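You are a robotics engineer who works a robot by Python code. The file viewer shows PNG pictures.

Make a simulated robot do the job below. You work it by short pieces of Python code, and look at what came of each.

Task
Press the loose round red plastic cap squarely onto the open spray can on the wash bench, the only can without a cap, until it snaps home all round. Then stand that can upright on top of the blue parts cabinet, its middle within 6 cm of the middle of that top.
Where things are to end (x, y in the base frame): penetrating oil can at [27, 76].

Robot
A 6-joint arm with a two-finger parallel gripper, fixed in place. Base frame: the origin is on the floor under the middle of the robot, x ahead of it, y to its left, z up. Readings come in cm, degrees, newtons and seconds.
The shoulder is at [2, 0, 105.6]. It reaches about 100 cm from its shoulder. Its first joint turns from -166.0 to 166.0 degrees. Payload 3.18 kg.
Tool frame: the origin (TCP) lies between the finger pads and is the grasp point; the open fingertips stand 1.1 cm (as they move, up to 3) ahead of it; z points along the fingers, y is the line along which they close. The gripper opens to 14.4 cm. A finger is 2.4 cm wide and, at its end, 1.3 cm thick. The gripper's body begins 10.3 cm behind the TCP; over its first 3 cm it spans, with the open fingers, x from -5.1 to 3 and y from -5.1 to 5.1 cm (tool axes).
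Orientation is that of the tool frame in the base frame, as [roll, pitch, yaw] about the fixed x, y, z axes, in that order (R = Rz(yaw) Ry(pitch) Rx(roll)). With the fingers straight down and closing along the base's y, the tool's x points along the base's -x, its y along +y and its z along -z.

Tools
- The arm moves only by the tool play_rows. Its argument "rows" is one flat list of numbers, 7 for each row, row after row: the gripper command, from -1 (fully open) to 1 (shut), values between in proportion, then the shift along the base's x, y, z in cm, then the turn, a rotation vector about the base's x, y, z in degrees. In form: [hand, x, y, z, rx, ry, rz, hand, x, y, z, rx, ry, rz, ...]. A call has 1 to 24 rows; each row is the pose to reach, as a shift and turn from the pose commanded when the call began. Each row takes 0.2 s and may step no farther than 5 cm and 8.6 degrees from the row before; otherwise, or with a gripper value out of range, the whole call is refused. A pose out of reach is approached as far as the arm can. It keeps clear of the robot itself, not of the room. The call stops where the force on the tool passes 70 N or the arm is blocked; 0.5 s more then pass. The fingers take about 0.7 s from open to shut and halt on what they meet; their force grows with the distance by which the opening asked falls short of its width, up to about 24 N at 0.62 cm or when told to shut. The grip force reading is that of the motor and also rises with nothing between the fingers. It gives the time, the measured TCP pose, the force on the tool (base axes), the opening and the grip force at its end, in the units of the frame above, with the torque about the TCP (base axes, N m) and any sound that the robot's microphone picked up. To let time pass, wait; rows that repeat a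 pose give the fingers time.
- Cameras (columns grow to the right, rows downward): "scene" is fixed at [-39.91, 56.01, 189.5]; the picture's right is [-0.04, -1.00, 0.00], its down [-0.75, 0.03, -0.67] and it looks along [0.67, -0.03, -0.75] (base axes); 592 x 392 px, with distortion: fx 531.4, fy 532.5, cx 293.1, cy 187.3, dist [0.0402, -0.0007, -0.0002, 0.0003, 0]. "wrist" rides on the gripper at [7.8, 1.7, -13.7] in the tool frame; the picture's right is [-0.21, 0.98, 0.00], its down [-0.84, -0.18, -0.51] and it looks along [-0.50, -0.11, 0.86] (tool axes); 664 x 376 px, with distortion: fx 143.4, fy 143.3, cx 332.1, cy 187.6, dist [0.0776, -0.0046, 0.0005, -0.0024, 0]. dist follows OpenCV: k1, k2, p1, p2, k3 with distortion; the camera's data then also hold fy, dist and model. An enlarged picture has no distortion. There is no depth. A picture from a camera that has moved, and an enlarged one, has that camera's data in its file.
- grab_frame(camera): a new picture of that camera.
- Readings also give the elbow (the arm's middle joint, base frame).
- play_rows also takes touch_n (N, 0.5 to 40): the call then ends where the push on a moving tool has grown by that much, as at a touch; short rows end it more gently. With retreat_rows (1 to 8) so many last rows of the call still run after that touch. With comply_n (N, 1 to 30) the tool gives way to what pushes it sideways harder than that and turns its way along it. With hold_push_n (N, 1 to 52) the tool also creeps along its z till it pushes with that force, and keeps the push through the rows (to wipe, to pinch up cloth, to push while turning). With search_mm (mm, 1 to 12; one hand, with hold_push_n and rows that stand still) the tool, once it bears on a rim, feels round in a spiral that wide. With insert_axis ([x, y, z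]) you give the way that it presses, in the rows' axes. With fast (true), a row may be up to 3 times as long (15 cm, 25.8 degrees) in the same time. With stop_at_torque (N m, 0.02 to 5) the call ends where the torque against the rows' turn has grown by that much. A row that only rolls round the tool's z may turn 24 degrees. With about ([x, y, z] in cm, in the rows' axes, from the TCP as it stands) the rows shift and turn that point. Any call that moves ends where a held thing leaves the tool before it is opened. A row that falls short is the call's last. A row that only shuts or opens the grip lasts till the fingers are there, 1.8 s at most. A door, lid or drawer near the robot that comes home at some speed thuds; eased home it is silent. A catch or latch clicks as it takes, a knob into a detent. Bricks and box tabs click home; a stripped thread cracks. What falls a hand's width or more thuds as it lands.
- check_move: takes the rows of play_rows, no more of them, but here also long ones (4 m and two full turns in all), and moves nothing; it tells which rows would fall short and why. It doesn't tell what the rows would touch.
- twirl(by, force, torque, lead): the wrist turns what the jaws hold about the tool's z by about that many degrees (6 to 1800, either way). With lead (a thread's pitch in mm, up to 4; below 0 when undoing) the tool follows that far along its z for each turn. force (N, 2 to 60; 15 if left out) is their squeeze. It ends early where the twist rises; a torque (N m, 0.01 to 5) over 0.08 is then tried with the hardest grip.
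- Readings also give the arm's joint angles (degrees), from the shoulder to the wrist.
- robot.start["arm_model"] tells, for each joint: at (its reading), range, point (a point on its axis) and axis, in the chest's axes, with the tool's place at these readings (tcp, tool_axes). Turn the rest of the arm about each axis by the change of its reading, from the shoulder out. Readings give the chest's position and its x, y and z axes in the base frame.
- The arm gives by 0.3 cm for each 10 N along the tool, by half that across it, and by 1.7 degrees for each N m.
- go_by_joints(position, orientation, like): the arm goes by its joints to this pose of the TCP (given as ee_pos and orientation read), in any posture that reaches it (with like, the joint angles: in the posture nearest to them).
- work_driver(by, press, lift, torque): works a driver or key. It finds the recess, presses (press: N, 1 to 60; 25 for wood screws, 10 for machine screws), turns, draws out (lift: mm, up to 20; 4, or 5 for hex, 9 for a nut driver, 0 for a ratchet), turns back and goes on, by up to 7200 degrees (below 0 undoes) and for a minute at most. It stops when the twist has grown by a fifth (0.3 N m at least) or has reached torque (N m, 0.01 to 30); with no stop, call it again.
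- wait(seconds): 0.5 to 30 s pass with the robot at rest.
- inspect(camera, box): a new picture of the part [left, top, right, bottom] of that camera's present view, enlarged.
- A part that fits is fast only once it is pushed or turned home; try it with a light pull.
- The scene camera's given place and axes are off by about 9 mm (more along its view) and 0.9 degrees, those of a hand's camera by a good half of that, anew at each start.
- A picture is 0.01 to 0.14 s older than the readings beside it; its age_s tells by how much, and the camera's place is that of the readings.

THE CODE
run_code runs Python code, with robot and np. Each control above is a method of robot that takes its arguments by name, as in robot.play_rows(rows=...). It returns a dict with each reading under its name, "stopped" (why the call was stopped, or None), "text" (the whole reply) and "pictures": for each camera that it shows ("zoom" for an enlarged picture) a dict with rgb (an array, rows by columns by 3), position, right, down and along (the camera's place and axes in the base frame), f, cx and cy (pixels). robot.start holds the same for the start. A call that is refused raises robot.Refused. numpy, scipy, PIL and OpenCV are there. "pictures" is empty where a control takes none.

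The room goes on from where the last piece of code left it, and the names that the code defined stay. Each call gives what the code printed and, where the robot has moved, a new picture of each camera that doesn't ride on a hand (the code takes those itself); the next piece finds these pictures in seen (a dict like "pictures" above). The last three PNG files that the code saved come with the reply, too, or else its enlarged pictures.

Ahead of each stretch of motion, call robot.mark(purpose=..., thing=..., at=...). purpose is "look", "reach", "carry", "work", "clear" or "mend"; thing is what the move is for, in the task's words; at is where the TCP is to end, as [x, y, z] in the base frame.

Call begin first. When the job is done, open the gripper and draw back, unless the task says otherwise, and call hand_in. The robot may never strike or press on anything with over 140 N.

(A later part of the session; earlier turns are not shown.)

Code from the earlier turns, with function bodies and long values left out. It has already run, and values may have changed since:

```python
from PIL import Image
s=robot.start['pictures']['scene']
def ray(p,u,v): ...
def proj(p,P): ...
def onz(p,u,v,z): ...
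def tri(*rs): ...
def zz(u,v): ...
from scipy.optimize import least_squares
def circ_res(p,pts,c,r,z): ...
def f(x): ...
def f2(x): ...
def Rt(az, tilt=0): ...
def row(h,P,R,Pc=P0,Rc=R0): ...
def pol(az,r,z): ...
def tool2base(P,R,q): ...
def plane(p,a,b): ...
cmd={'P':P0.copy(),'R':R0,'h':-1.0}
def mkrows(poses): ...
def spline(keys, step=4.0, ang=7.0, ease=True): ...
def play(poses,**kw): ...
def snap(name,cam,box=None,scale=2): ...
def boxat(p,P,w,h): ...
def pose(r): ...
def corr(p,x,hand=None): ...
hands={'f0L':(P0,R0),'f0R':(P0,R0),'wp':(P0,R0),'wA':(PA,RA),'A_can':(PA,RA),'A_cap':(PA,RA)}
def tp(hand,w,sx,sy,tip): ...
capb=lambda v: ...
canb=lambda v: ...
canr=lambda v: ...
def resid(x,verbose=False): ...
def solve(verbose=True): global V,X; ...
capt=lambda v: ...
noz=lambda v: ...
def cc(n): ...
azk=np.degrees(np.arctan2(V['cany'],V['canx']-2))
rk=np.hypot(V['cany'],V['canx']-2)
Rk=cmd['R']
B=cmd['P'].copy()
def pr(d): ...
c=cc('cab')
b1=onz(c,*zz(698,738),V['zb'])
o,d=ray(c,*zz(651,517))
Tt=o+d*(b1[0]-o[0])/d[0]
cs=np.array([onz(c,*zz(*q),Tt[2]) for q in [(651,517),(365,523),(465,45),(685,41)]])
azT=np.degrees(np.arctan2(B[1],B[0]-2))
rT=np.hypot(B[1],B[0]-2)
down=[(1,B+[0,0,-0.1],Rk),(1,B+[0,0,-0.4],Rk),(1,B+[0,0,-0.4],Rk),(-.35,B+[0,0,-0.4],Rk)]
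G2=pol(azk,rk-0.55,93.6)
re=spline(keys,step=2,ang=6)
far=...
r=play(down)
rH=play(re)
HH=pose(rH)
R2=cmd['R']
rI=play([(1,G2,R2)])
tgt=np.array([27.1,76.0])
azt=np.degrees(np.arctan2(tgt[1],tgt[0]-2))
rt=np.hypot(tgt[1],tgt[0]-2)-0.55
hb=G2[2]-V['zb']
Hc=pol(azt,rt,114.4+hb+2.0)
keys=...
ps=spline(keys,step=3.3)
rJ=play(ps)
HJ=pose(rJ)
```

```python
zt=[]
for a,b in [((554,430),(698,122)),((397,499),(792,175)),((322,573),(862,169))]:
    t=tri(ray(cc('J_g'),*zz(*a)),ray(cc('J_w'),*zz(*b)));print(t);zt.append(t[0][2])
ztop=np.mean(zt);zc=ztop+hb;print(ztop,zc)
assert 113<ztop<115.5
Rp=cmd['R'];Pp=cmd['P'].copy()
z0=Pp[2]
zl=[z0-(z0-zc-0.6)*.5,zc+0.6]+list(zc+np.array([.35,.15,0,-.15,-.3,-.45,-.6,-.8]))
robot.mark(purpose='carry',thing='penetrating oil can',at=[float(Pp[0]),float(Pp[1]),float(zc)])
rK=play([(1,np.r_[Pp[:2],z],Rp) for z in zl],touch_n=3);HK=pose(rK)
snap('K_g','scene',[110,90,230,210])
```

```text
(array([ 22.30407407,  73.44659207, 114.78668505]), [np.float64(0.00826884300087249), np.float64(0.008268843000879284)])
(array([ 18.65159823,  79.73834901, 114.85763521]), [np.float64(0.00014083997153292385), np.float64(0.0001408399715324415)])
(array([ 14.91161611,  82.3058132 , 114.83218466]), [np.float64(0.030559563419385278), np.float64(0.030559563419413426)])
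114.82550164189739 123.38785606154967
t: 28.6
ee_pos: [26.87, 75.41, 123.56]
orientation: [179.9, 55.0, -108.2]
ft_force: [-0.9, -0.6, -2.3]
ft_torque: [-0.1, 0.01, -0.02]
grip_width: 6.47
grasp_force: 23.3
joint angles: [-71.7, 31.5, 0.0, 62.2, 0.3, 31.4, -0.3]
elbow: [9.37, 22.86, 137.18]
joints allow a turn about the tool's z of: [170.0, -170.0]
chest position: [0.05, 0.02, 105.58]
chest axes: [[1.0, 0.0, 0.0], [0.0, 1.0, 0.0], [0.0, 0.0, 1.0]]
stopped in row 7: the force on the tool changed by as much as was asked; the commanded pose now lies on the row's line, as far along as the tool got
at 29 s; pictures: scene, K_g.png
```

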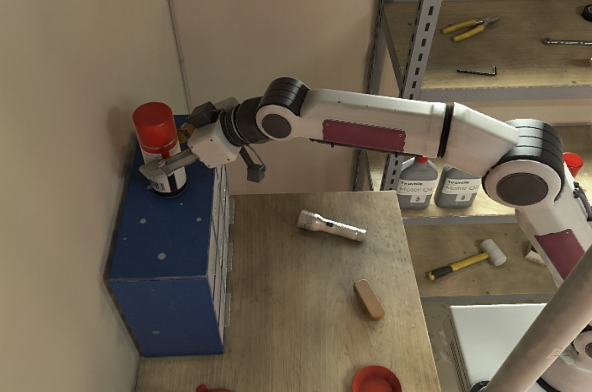

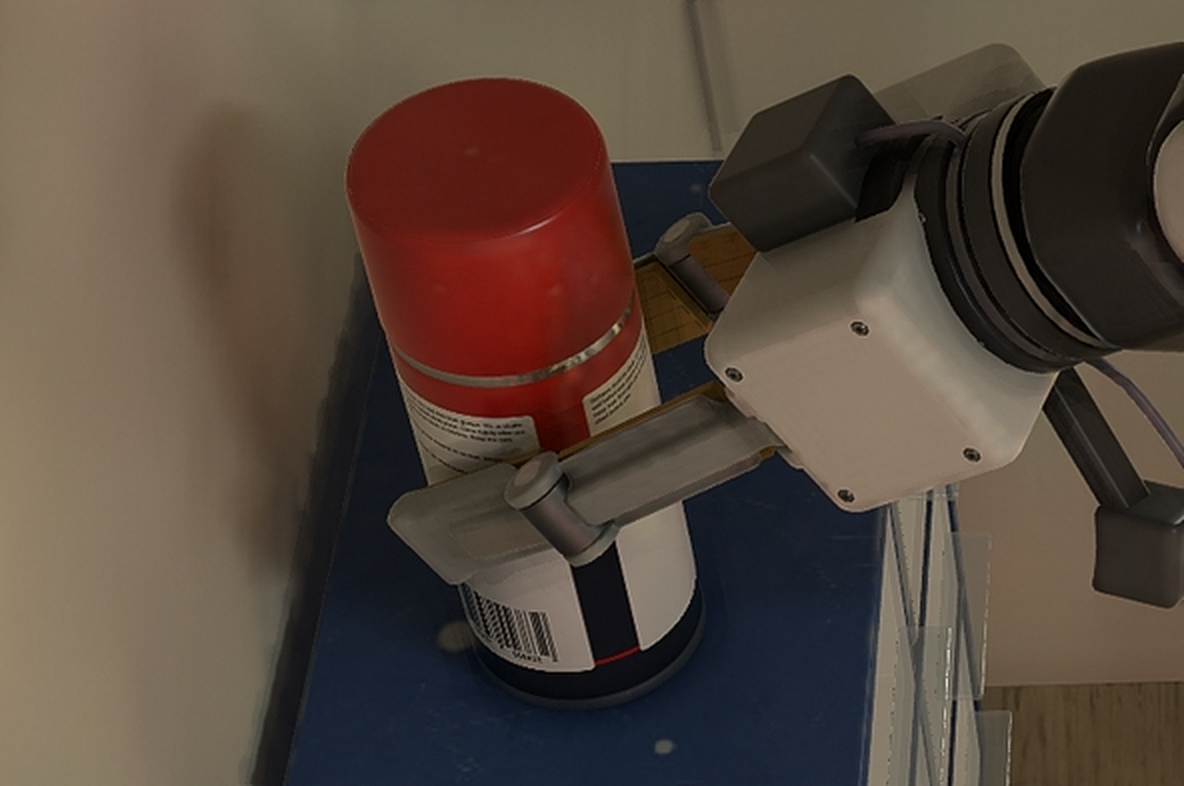

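```python
cmd['P']=np.r_[Pp[:2],123.55];cmd['R']=Rp
S=cmd['P']+[0,0,-0.15]
robot.mark(purpose='carry',thing='penetrating oil can',at=[float(x) for x in S])
r=play([(1,S,Rp),(1,S,Rp),(1,S,Rp)])
assert r['ft_force'][2]>-1.8
E=pol(azt,rt-15,127.5)
robot.mark(purpose='clear',thing='penetrating oil can',at=[float(x) for x in E])
keys=[(-.45,*S,azt,55),(-.7,*pol(azt,rt-6,125.0),azt,55),(-1,*E,azt,55)]
rL=play([(-.45,S,Rp)]+spline(keys,step=3));HL=pose(rL)
snap('L_w','wrist',[245,110,425,260]);hands['L_w']=HL
snap('L_g','scene',[110,90,230,210])
```

```text
t: 29.3
ee_pos: [26.88, 75.41, 123.56]
orientation: [180.0, 55.0, -108.2]
ft_force: [0.6, 0.5, -0.7]
mean force: [-0.22, 0.4, -1.14]
ft_torque: [-0.05, 0.0, -0.03]
grip_width: 6.47
grasp_force: 23.1
joint angles: [-71.7, 31.4, 0.0, 62.3, 0.2, 31.2, -0.3]
elbow: [9.37, 22.86, 137.18]
joints allow a turn about the tool's z of: [170.0, -170.0]
chest position: [0.05, 0.02, 105.58]
chest axes: [[1.0, 0.0, 0.0], [0.0, 1.0, 0.0], [0.0, 0.0, 1.0]]
t: 32.4
ee_pos: [22.0, 61.19, 127.59]
orientation: [179.6, 55.0, -108.4]
ft_force: [1.1, -1.0, 1.4]
ft_torque: [0.0, -0.03, 0.0]
grip_width: 14.23
grasp_force: 0.0
joint angles: [-71.8, 7.3, 0.0, 91.5, 0.4, 26.2, -0.2]
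elbow: [4.81, 8.28, 144.35]
joints allow a turn about the tool's z of: [170.0, -170.0]
chest position: [0.05, 0.02, 105.58]
chest axes: [[1.0, 0.0, 0.0], [0.0, 1.0, 0.0], [0.0, 0.0, 1.0]]
at 32 s; pictures: scene, L_w.png, L_g.png
```

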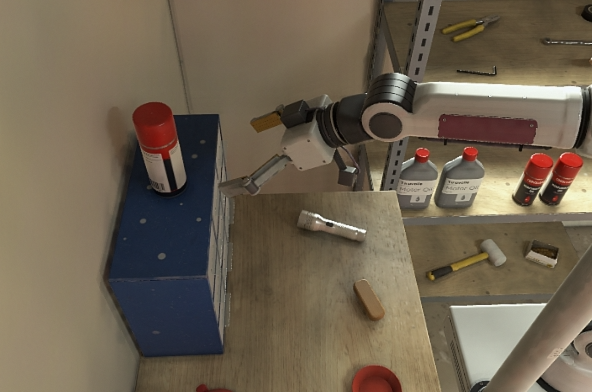

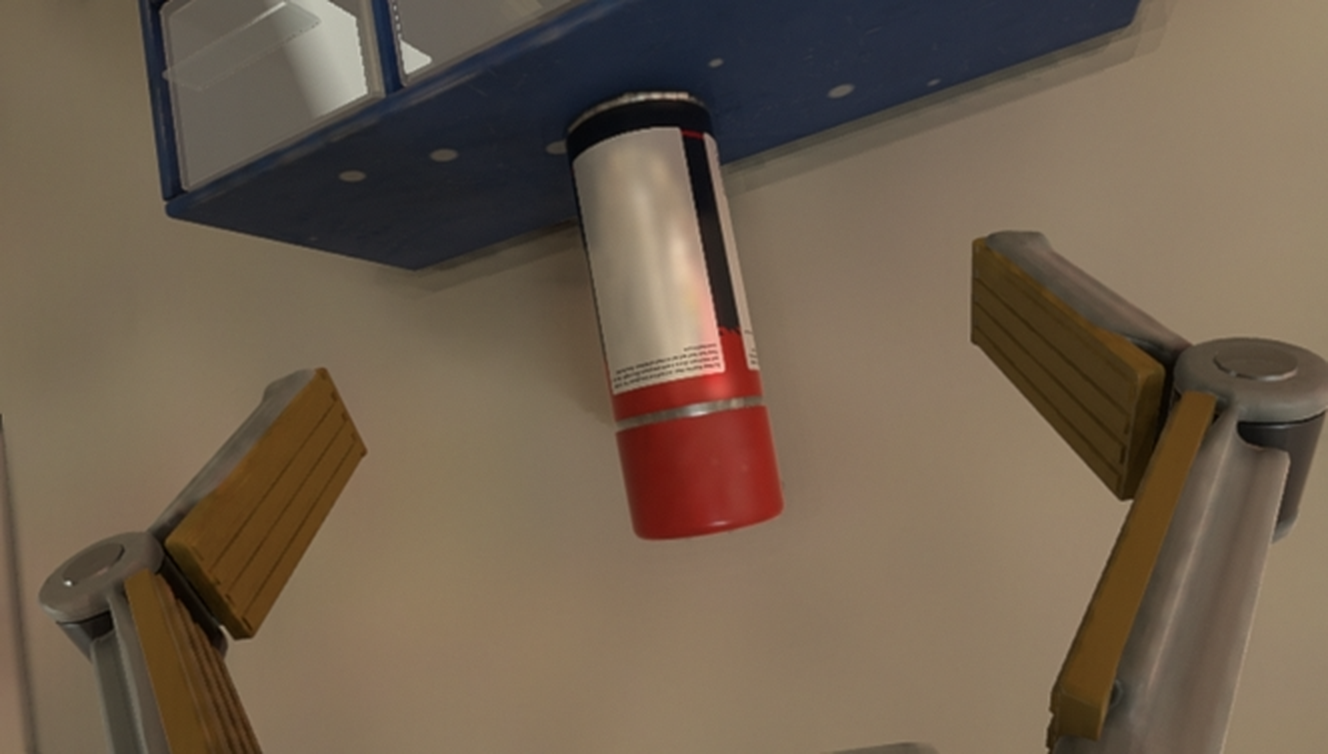

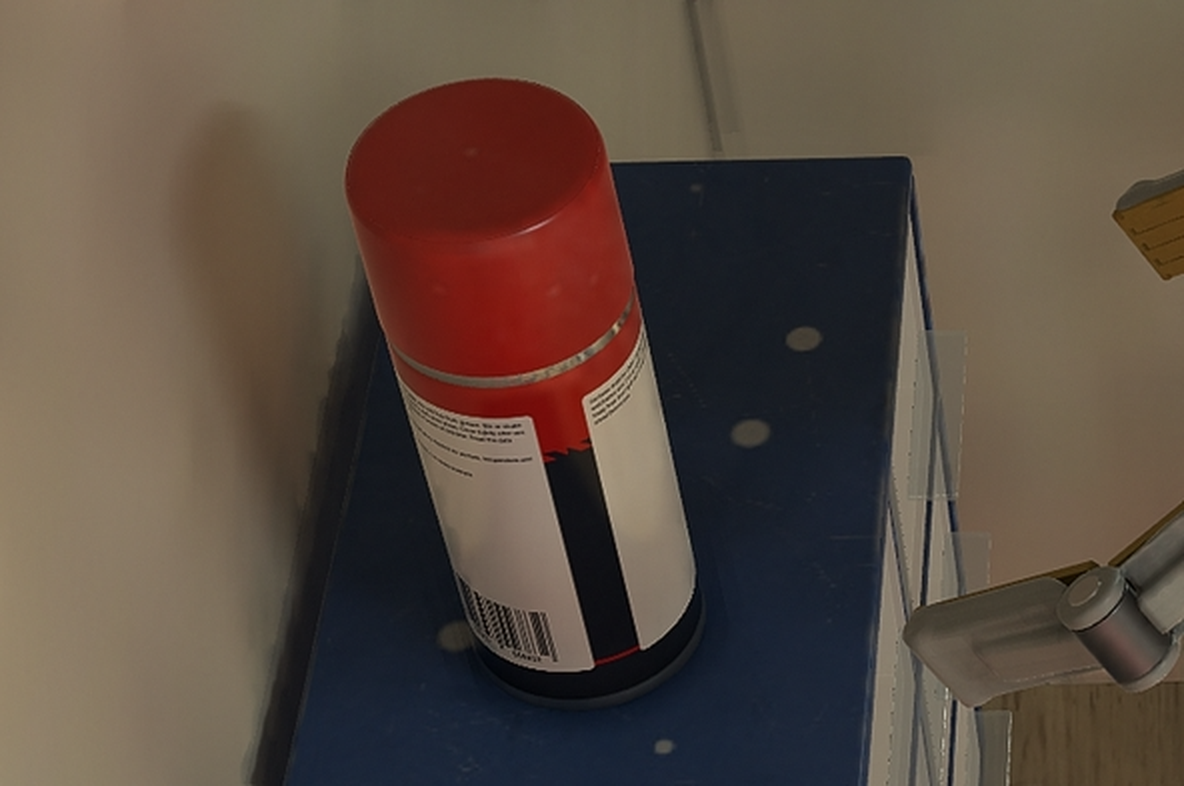

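```python
bot=[zz(*q) for q in [(580,709),(520,698),(640,696),(690,659),(482,668)]]
a=least_squares(lambda x:circ_res(cc('L_g'),bot,x[:2],3.2,ztop),[27,76]);print('can foot',a.x.round(2),a.fun.round(2))
print('cap top',onz(cc('L_g'),*zz(471,152),ztop+17.42).round(2))
cs=np.array([onz(cc('cab'),*zz(*q),ztop) for q in [(651,517),(365,523),(465,45),(685,41)]]);print('top middle',cs.mean(0).round(1))
now=robot.grab_frame(camera='scene')['pictures']['scene']['rgb']
Image.fromarray(np.vstack([s['rgb'],now])).resize((888,1176),Image.LANCZOS).save('cmp.png')
```

```text
can foot [26.87 75.93] [-0.04 -0.02  0.    0.05  0.07]
cap top [ 27.09  76.03 132.25]
top middle [ 26.8  75.7 114.8]
at 32 s; pictures: cmp.png
```

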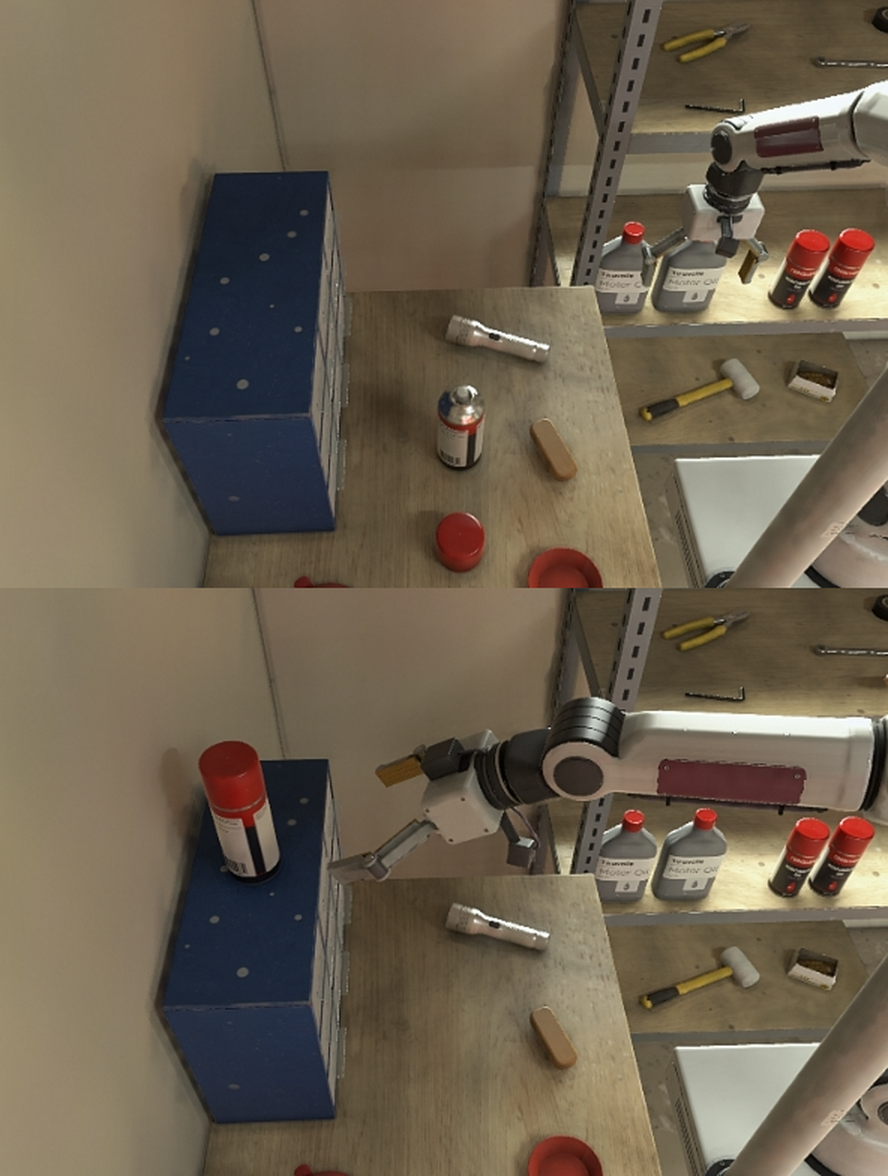

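Request:
hand_in()

```text
Handed in.
```

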